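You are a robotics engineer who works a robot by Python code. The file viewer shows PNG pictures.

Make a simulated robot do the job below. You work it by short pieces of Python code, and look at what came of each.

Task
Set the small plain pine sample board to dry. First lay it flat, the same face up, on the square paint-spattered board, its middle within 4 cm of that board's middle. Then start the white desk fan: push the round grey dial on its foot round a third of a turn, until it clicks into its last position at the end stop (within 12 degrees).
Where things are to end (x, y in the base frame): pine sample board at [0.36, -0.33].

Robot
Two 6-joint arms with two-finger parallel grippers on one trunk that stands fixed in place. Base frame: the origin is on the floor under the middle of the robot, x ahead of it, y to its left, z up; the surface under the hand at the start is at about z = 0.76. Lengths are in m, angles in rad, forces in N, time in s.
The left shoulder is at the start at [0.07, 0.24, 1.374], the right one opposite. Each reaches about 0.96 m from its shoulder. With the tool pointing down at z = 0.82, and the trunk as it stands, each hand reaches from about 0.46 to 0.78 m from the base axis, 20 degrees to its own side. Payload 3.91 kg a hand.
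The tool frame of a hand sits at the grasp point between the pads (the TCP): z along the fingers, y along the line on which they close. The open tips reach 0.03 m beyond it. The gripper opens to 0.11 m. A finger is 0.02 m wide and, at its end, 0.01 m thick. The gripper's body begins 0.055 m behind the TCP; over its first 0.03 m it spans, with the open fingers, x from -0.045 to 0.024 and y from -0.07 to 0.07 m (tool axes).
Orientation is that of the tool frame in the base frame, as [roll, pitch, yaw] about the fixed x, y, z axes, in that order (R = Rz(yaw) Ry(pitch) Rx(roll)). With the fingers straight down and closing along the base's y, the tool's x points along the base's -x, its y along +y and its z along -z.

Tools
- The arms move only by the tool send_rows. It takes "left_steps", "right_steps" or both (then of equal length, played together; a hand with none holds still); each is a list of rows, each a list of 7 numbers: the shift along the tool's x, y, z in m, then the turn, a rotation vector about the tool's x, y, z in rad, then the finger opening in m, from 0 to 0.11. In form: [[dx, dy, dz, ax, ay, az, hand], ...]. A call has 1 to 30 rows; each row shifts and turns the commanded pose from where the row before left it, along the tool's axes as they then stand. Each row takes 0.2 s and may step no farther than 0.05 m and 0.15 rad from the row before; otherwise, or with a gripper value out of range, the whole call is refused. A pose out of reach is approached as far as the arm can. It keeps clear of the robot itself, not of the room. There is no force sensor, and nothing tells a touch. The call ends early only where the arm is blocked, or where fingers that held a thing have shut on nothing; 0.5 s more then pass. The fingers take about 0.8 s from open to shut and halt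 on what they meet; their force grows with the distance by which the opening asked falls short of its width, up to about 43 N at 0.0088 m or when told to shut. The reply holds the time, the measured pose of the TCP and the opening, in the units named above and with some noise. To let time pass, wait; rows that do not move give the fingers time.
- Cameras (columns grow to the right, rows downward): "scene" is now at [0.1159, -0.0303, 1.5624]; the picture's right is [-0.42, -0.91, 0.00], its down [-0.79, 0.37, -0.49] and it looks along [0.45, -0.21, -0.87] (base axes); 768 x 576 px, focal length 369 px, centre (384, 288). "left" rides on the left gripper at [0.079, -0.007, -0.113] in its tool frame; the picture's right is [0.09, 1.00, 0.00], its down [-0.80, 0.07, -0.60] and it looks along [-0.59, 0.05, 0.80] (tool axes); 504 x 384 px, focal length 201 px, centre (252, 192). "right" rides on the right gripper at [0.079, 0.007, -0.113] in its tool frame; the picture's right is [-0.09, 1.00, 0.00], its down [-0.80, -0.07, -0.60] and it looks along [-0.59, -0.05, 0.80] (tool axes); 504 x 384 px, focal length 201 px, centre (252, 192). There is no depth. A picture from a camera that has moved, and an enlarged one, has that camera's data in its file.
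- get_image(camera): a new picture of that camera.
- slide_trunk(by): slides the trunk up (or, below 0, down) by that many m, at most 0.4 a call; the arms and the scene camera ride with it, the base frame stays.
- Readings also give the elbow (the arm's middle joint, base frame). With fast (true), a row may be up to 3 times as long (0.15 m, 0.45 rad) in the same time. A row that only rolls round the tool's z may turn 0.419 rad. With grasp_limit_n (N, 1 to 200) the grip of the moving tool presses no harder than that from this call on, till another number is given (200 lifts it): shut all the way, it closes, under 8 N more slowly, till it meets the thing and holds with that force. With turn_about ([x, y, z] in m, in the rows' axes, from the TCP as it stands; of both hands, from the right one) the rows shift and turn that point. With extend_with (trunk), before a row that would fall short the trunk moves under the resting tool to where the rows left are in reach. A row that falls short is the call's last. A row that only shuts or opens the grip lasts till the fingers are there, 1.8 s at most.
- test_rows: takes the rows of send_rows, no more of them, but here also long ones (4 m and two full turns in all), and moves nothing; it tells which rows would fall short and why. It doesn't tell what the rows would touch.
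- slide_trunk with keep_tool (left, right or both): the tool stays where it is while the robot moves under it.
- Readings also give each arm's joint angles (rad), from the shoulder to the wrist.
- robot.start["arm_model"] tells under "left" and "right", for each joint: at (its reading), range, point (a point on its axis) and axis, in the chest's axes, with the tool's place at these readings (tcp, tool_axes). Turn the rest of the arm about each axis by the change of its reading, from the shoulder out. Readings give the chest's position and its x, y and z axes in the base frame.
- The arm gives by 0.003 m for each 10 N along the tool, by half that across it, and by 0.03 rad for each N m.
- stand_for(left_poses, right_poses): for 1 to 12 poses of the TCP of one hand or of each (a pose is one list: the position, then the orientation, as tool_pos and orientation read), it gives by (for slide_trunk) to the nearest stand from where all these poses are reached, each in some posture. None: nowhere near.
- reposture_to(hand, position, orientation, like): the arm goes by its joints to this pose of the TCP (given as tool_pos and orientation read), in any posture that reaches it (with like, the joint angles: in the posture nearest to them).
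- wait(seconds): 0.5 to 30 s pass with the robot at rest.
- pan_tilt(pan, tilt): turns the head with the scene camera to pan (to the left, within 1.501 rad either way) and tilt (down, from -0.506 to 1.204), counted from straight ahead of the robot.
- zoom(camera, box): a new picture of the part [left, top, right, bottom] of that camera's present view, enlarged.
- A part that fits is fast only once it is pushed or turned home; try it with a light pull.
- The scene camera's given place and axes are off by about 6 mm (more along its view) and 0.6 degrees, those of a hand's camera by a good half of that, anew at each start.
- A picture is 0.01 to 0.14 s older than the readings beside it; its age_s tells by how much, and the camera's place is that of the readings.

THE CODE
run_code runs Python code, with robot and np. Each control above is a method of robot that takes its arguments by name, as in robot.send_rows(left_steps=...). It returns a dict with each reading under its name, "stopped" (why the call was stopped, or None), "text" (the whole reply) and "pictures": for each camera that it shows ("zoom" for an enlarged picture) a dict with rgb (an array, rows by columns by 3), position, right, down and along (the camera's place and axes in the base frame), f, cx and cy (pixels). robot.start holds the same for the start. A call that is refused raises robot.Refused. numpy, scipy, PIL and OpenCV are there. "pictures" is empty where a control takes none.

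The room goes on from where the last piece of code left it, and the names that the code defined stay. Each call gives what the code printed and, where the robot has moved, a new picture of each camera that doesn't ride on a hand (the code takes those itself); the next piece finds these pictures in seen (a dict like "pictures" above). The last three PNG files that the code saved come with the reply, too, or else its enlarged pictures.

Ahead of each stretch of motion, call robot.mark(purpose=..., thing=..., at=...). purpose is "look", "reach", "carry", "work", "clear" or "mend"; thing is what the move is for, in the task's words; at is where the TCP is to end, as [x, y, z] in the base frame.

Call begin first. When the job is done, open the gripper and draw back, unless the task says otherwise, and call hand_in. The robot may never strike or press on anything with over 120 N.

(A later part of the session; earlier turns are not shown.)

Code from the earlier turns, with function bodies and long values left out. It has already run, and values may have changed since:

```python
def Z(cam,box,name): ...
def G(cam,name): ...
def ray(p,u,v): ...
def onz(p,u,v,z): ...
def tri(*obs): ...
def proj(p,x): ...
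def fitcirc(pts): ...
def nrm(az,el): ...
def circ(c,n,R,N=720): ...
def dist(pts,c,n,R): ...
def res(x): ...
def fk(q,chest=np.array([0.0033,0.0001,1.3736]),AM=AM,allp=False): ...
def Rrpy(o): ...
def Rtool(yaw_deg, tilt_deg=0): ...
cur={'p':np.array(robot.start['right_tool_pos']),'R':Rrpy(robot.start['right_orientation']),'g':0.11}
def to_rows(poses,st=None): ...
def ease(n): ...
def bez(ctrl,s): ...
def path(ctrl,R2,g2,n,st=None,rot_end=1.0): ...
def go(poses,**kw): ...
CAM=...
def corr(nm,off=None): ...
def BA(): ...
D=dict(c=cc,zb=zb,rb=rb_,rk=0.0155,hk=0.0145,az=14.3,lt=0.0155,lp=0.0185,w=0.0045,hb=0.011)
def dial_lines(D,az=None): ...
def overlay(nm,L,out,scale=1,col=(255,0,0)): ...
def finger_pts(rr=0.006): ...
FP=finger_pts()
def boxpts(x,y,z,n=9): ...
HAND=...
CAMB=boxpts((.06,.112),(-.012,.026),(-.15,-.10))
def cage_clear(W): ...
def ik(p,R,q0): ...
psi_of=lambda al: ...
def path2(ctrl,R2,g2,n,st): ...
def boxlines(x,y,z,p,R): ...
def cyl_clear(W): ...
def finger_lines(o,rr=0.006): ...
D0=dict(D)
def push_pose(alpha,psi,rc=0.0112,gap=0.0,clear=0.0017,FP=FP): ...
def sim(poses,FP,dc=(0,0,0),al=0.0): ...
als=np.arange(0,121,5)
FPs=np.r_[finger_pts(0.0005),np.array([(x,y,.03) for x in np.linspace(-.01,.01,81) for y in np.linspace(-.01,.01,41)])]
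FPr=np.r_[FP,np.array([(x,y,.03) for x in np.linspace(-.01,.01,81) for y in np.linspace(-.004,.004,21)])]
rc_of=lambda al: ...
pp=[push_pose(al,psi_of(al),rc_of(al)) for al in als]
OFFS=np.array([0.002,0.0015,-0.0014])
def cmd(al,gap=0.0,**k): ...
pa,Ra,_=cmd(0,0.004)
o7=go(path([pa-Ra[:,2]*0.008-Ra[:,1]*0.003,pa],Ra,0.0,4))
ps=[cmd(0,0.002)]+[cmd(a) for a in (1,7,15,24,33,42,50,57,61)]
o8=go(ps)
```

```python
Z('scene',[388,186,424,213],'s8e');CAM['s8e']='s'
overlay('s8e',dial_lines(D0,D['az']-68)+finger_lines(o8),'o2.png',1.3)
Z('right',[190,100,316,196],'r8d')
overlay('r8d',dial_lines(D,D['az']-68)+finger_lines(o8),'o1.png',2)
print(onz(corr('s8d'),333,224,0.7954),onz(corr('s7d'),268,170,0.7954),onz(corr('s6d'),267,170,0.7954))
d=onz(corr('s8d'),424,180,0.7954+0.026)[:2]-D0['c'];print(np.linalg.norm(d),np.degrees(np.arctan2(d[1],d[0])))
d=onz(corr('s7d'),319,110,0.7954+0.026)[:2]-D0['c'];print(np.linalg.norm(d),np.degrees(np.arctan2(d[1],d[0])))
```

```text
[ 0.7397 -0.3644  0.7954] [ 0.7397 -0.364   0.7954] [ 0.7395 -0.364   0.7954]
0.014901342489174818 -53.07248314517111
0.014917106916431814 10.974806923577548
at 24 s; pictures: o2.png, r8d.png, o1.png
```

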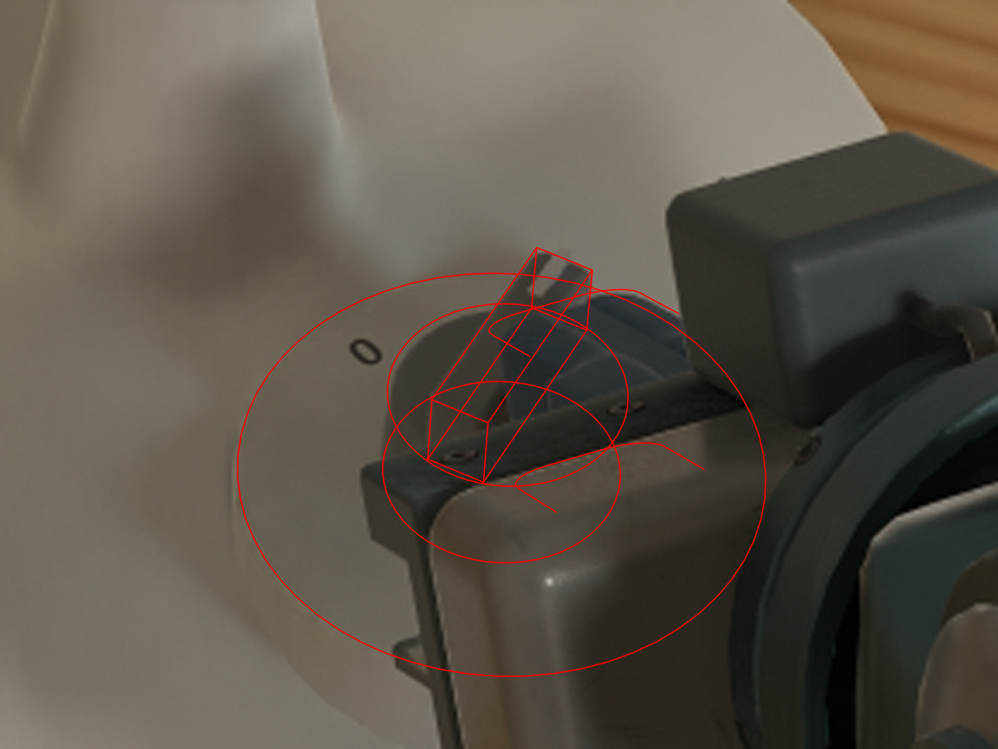

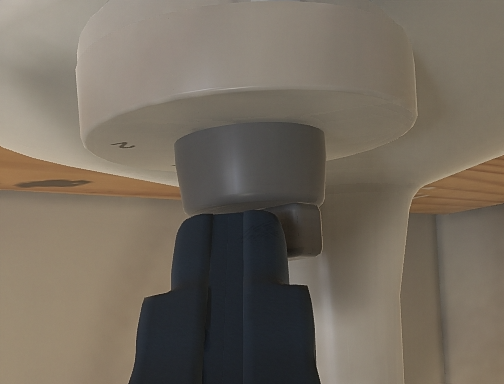

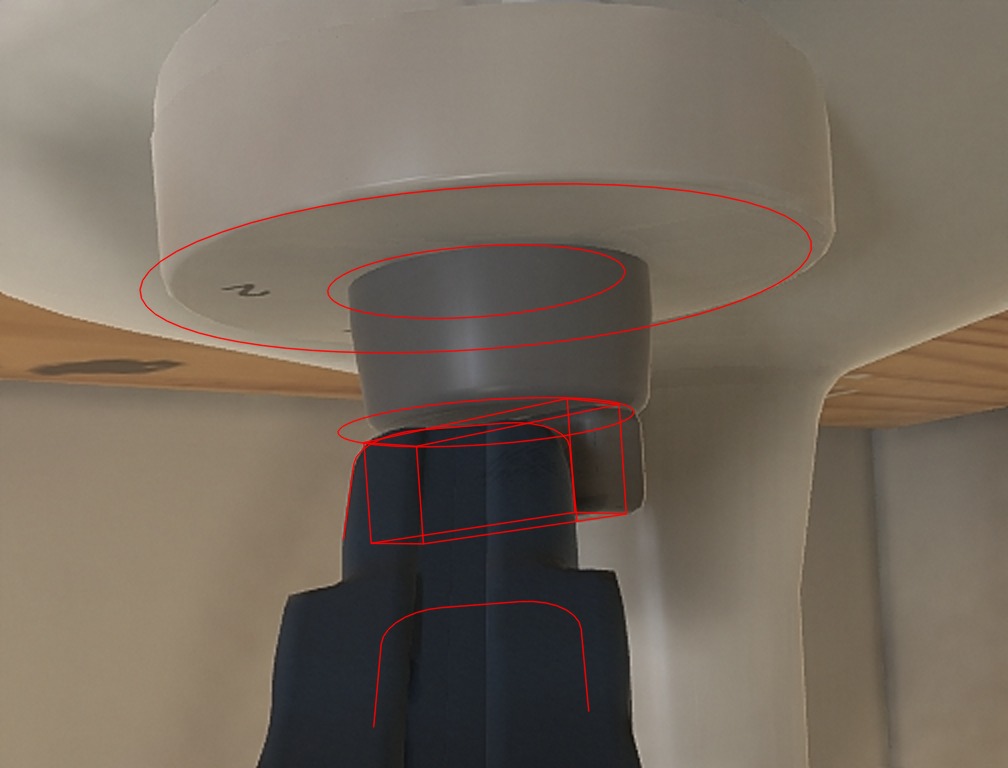

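```python
ps=[]
for a in (65,73,82,91,100,108,115,119,121):
    p,R,g=cmd(a);ps.append((p+np.array([0,0.0017,0])*min(1,(a-61)/25),R,g))
robot.mark(purpose='work',thing='round grey dial of the fan',at=ps[-1][0].tolist())
o9=go(ps)
Z('right',[170,100,296,196],'r9d');CAM['r9d']='r'
overlay('r9d',dial_lines(D,D['az']-120)+finger_lines(o9),'o1.png',2)
Z('scene',[365,175,445,235],'s9d');CAM['s9d']='s'
print(robot.get_image(camera='left')['text'])
```

```text
t 25.7 stopped None pos [0.6889, -0.3531, 0.8395] err [-0.0015 -0.0015  0.0032] rot err [-0.0045 -0.0001  0.0048] gap 0.0 q [0.225, 0.112, 0.0, 1.304, -0.358, -0.627, 0.569] chest [0.0026, 0.0012, 1.3732]
taken
at 26 s; pictures: scene, r9d.png, o1.png, s9d.png
```

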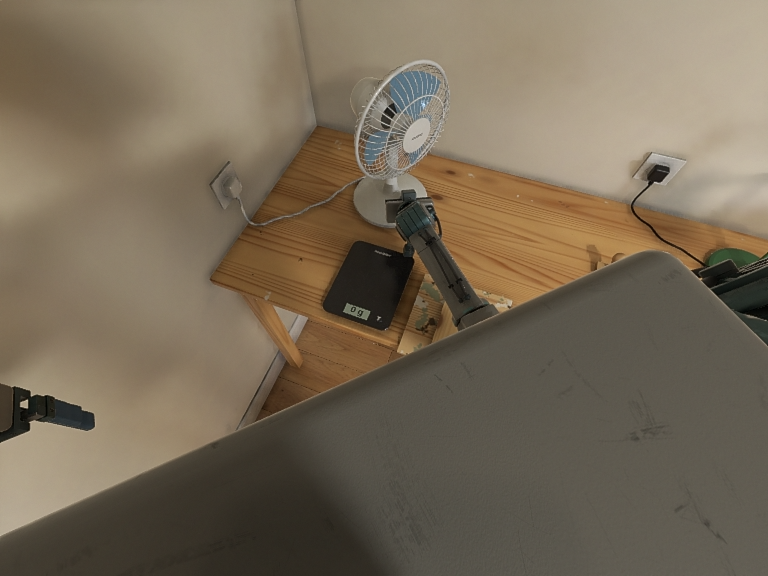

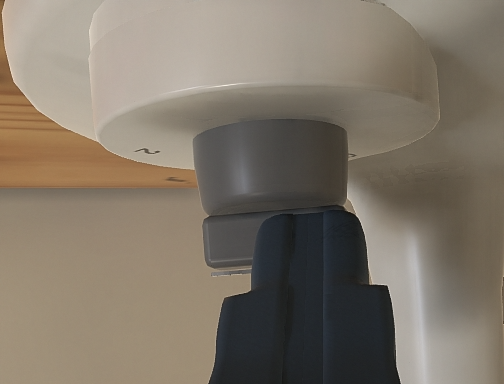

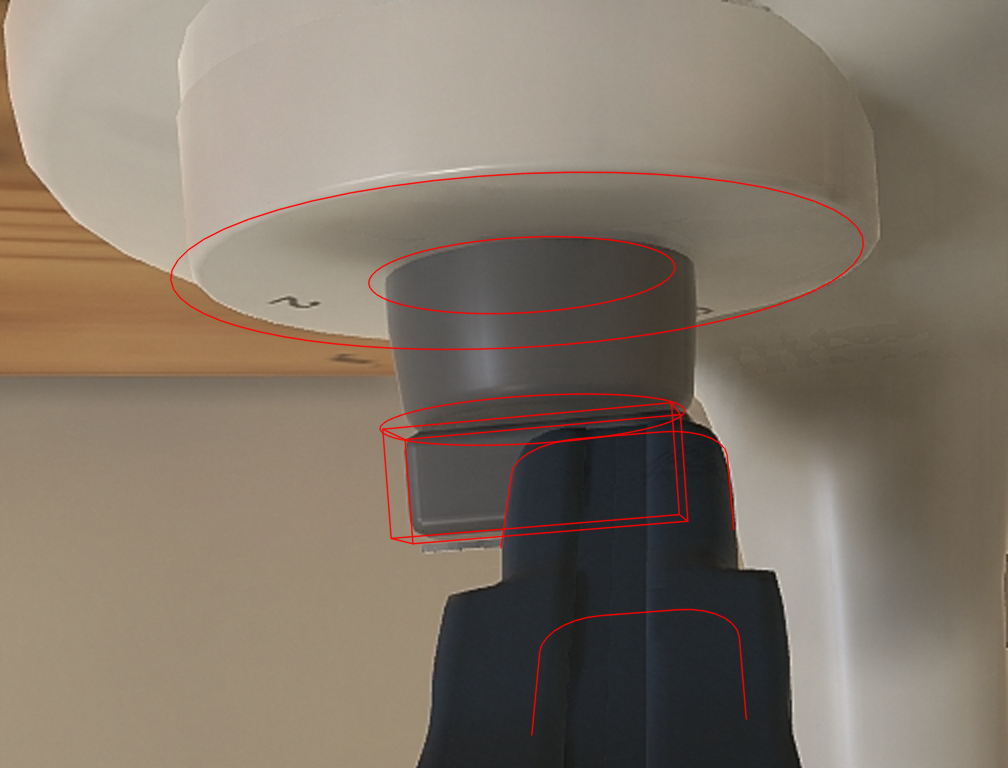

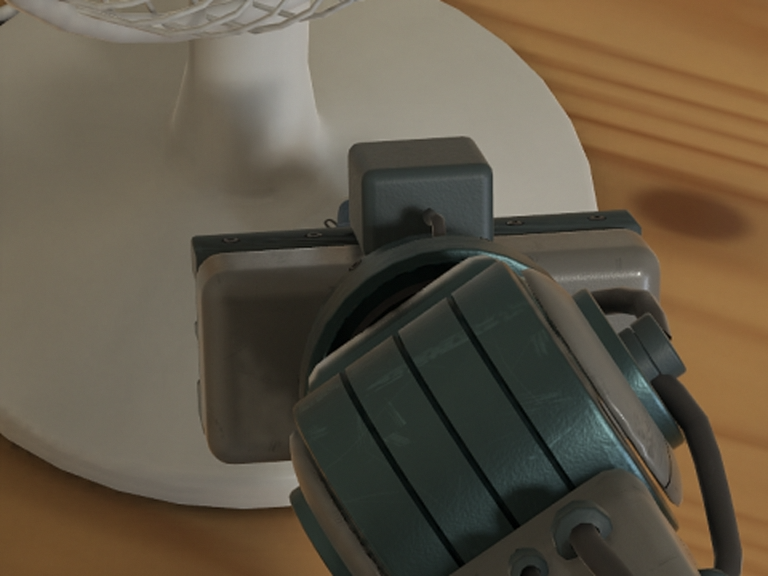

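```python
pe=np.array([0.56,-0.52,0.96])
ps=path([cur['p']-cur['R'][:,2]*0.10,[0.57,-0.38,0.93],pe],Rtool(-28,40),0.0,11)
ps=[(p,R,float(0.11*np.clip((i-3)/6,0,1))) for i,(p,R,g) in enumerate(ps)]
print([round(cage_clear(HAND@R.T+p),3) for p,R,g in ps],[round((CAMB@R.T+p)[:,2].min(),3) for p,R,g in ps])
print(robot.test_rows(right_steps=to_rows(ps))['text'])
robot.mark(purpose='clear',thing='round grey dial of the fan',at=pe.tolist())
o10=go(ps)
Z('scene',[388,186,424,213],'s10d');CAM['s10d']='s'
overlay('s10d',dial_lines(D0,D['az']-120),'o2.png',1.3)
Z('scene',[385,255,525,360],'s10b');CAM['s10b']='s'
```

```text
[np.float64(0.024), np.float64(0.027), np.float64(0.034), np.float64(0.047), np.float64(0.065), np.float64(0.082), np.float64(0.097), np.float64(0.108), np.float64(0.115), np.float64(0.12), np.float64(0.122)] [np.float64(0.803), np.float64(0.816), np.float64(0.835), np.float64(0.861), np.float64(0.888), np.float64(0.912), np.float64(0.931), np.float64(0.946), np.float64(0.956), np.float64(0.963), np.float64(0.965)]
every row is in reach
t 31.6 stopped None pos [0.5594, -0.5218, 0.9618] err [-0.0006 -0.0018  0.0018] rot err [-0.002  -0.0011 -0.0019] gap 0.1101 q [0.01, 0.693, 0.0, 1.794, 0.283, -1.189, 0.679] chest [0.0021, -0.0004, 1.3742]
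at 33 s; pictures: scene, s10d.png, o2.png, s10b.png
```

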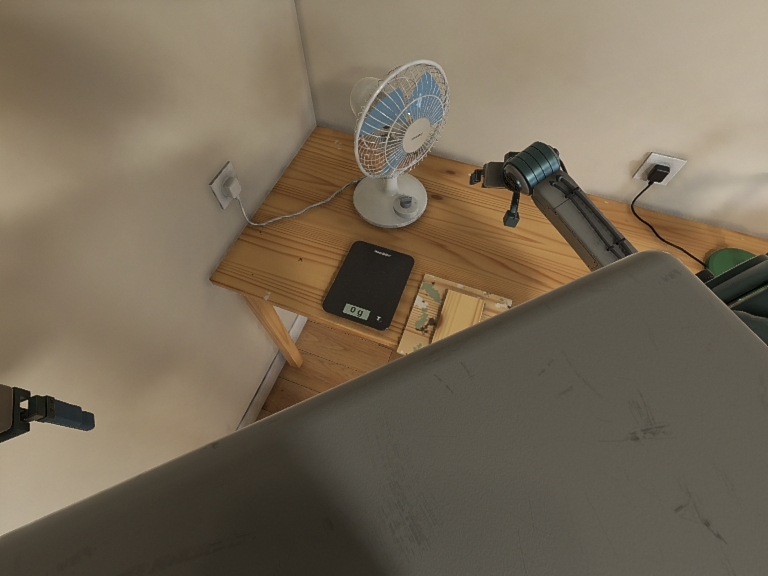

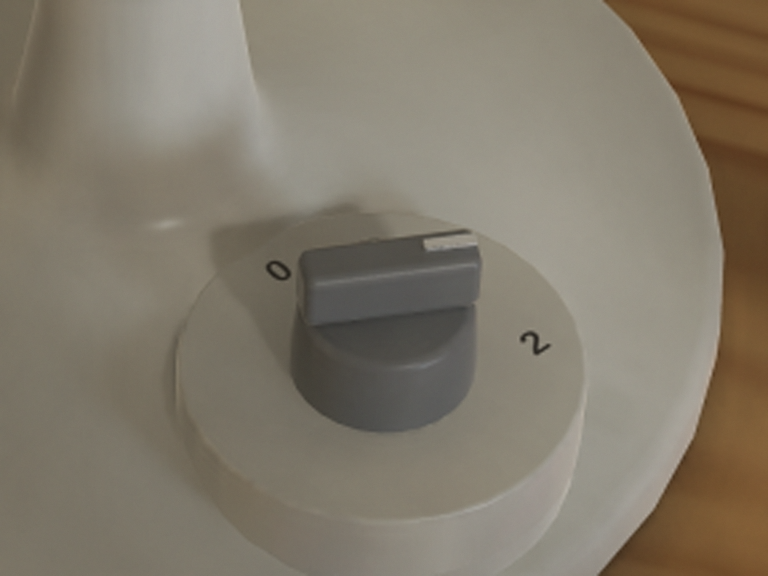

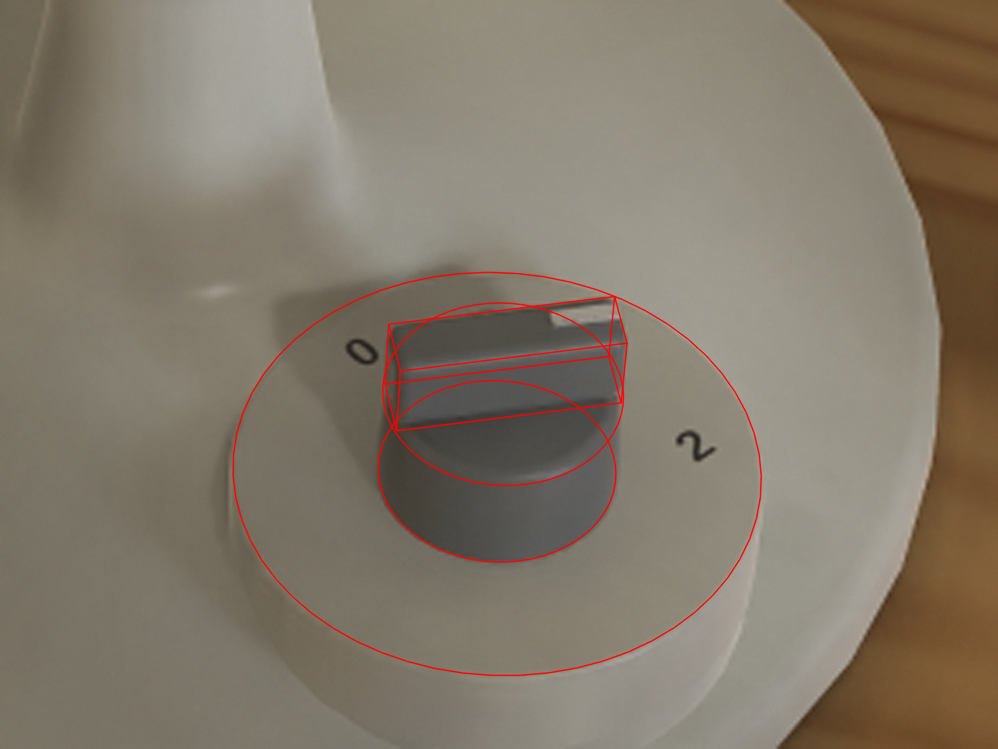

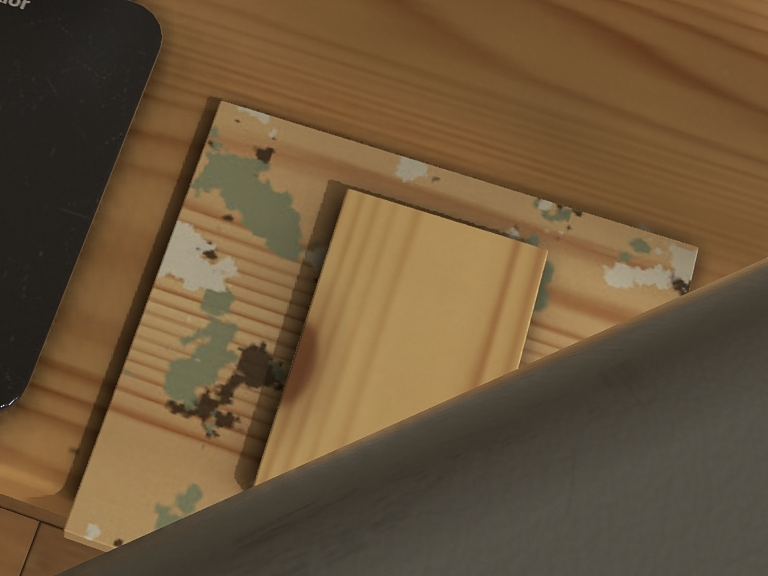

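```python
a=onz(corr('s10b'),548,252,0.777);b=onz(corr('s10b'),256,487,0.777)
m=(onz(corr('s10b'),698,247,0.767)+onz(corr('s10b'),65,533,0.767))/2
print('sample',(a+b)/2,'spattered',m,'off',np.linalg.norm(((a+b)/2-m)[:2]))
d=onz(corr('s10d'),473,304,0.81)-onz(corr('s10d'),313,324,0.81);print('turned',14.7-np.degrees(np.arctan2(d[1],d[0])))
f1=Z('scene',[330,55,490,235],'f1')
import time;time.sleep(0.6)
f2=Z('scene',[330,55,490,235],'f2')
```

```text
sample [ 0.3577 -0.3335  0.777 ] spattered [ 0.3556 -0.3279  0.767 ] off 0.005972768276743394
turned 119.93534717589417
at 35 s; pictures: f1.png, f2.png
```

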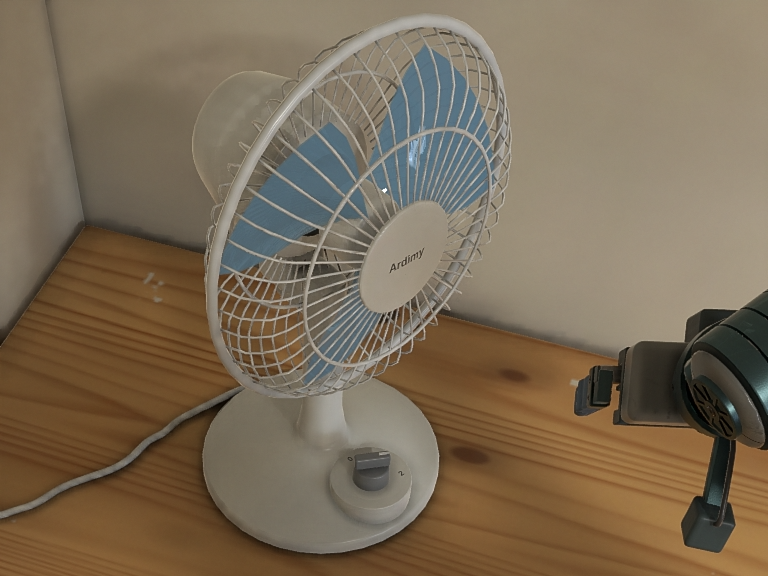

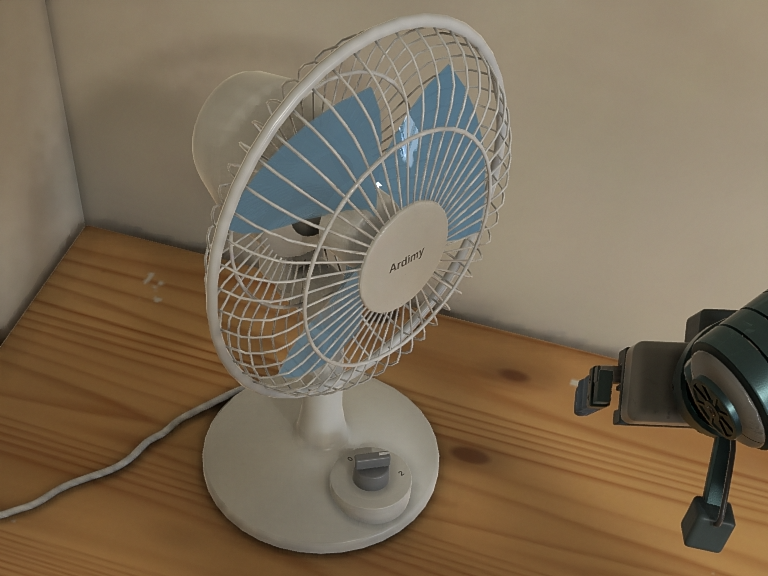

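Request:
hand_in()

```text
Handed in.
```

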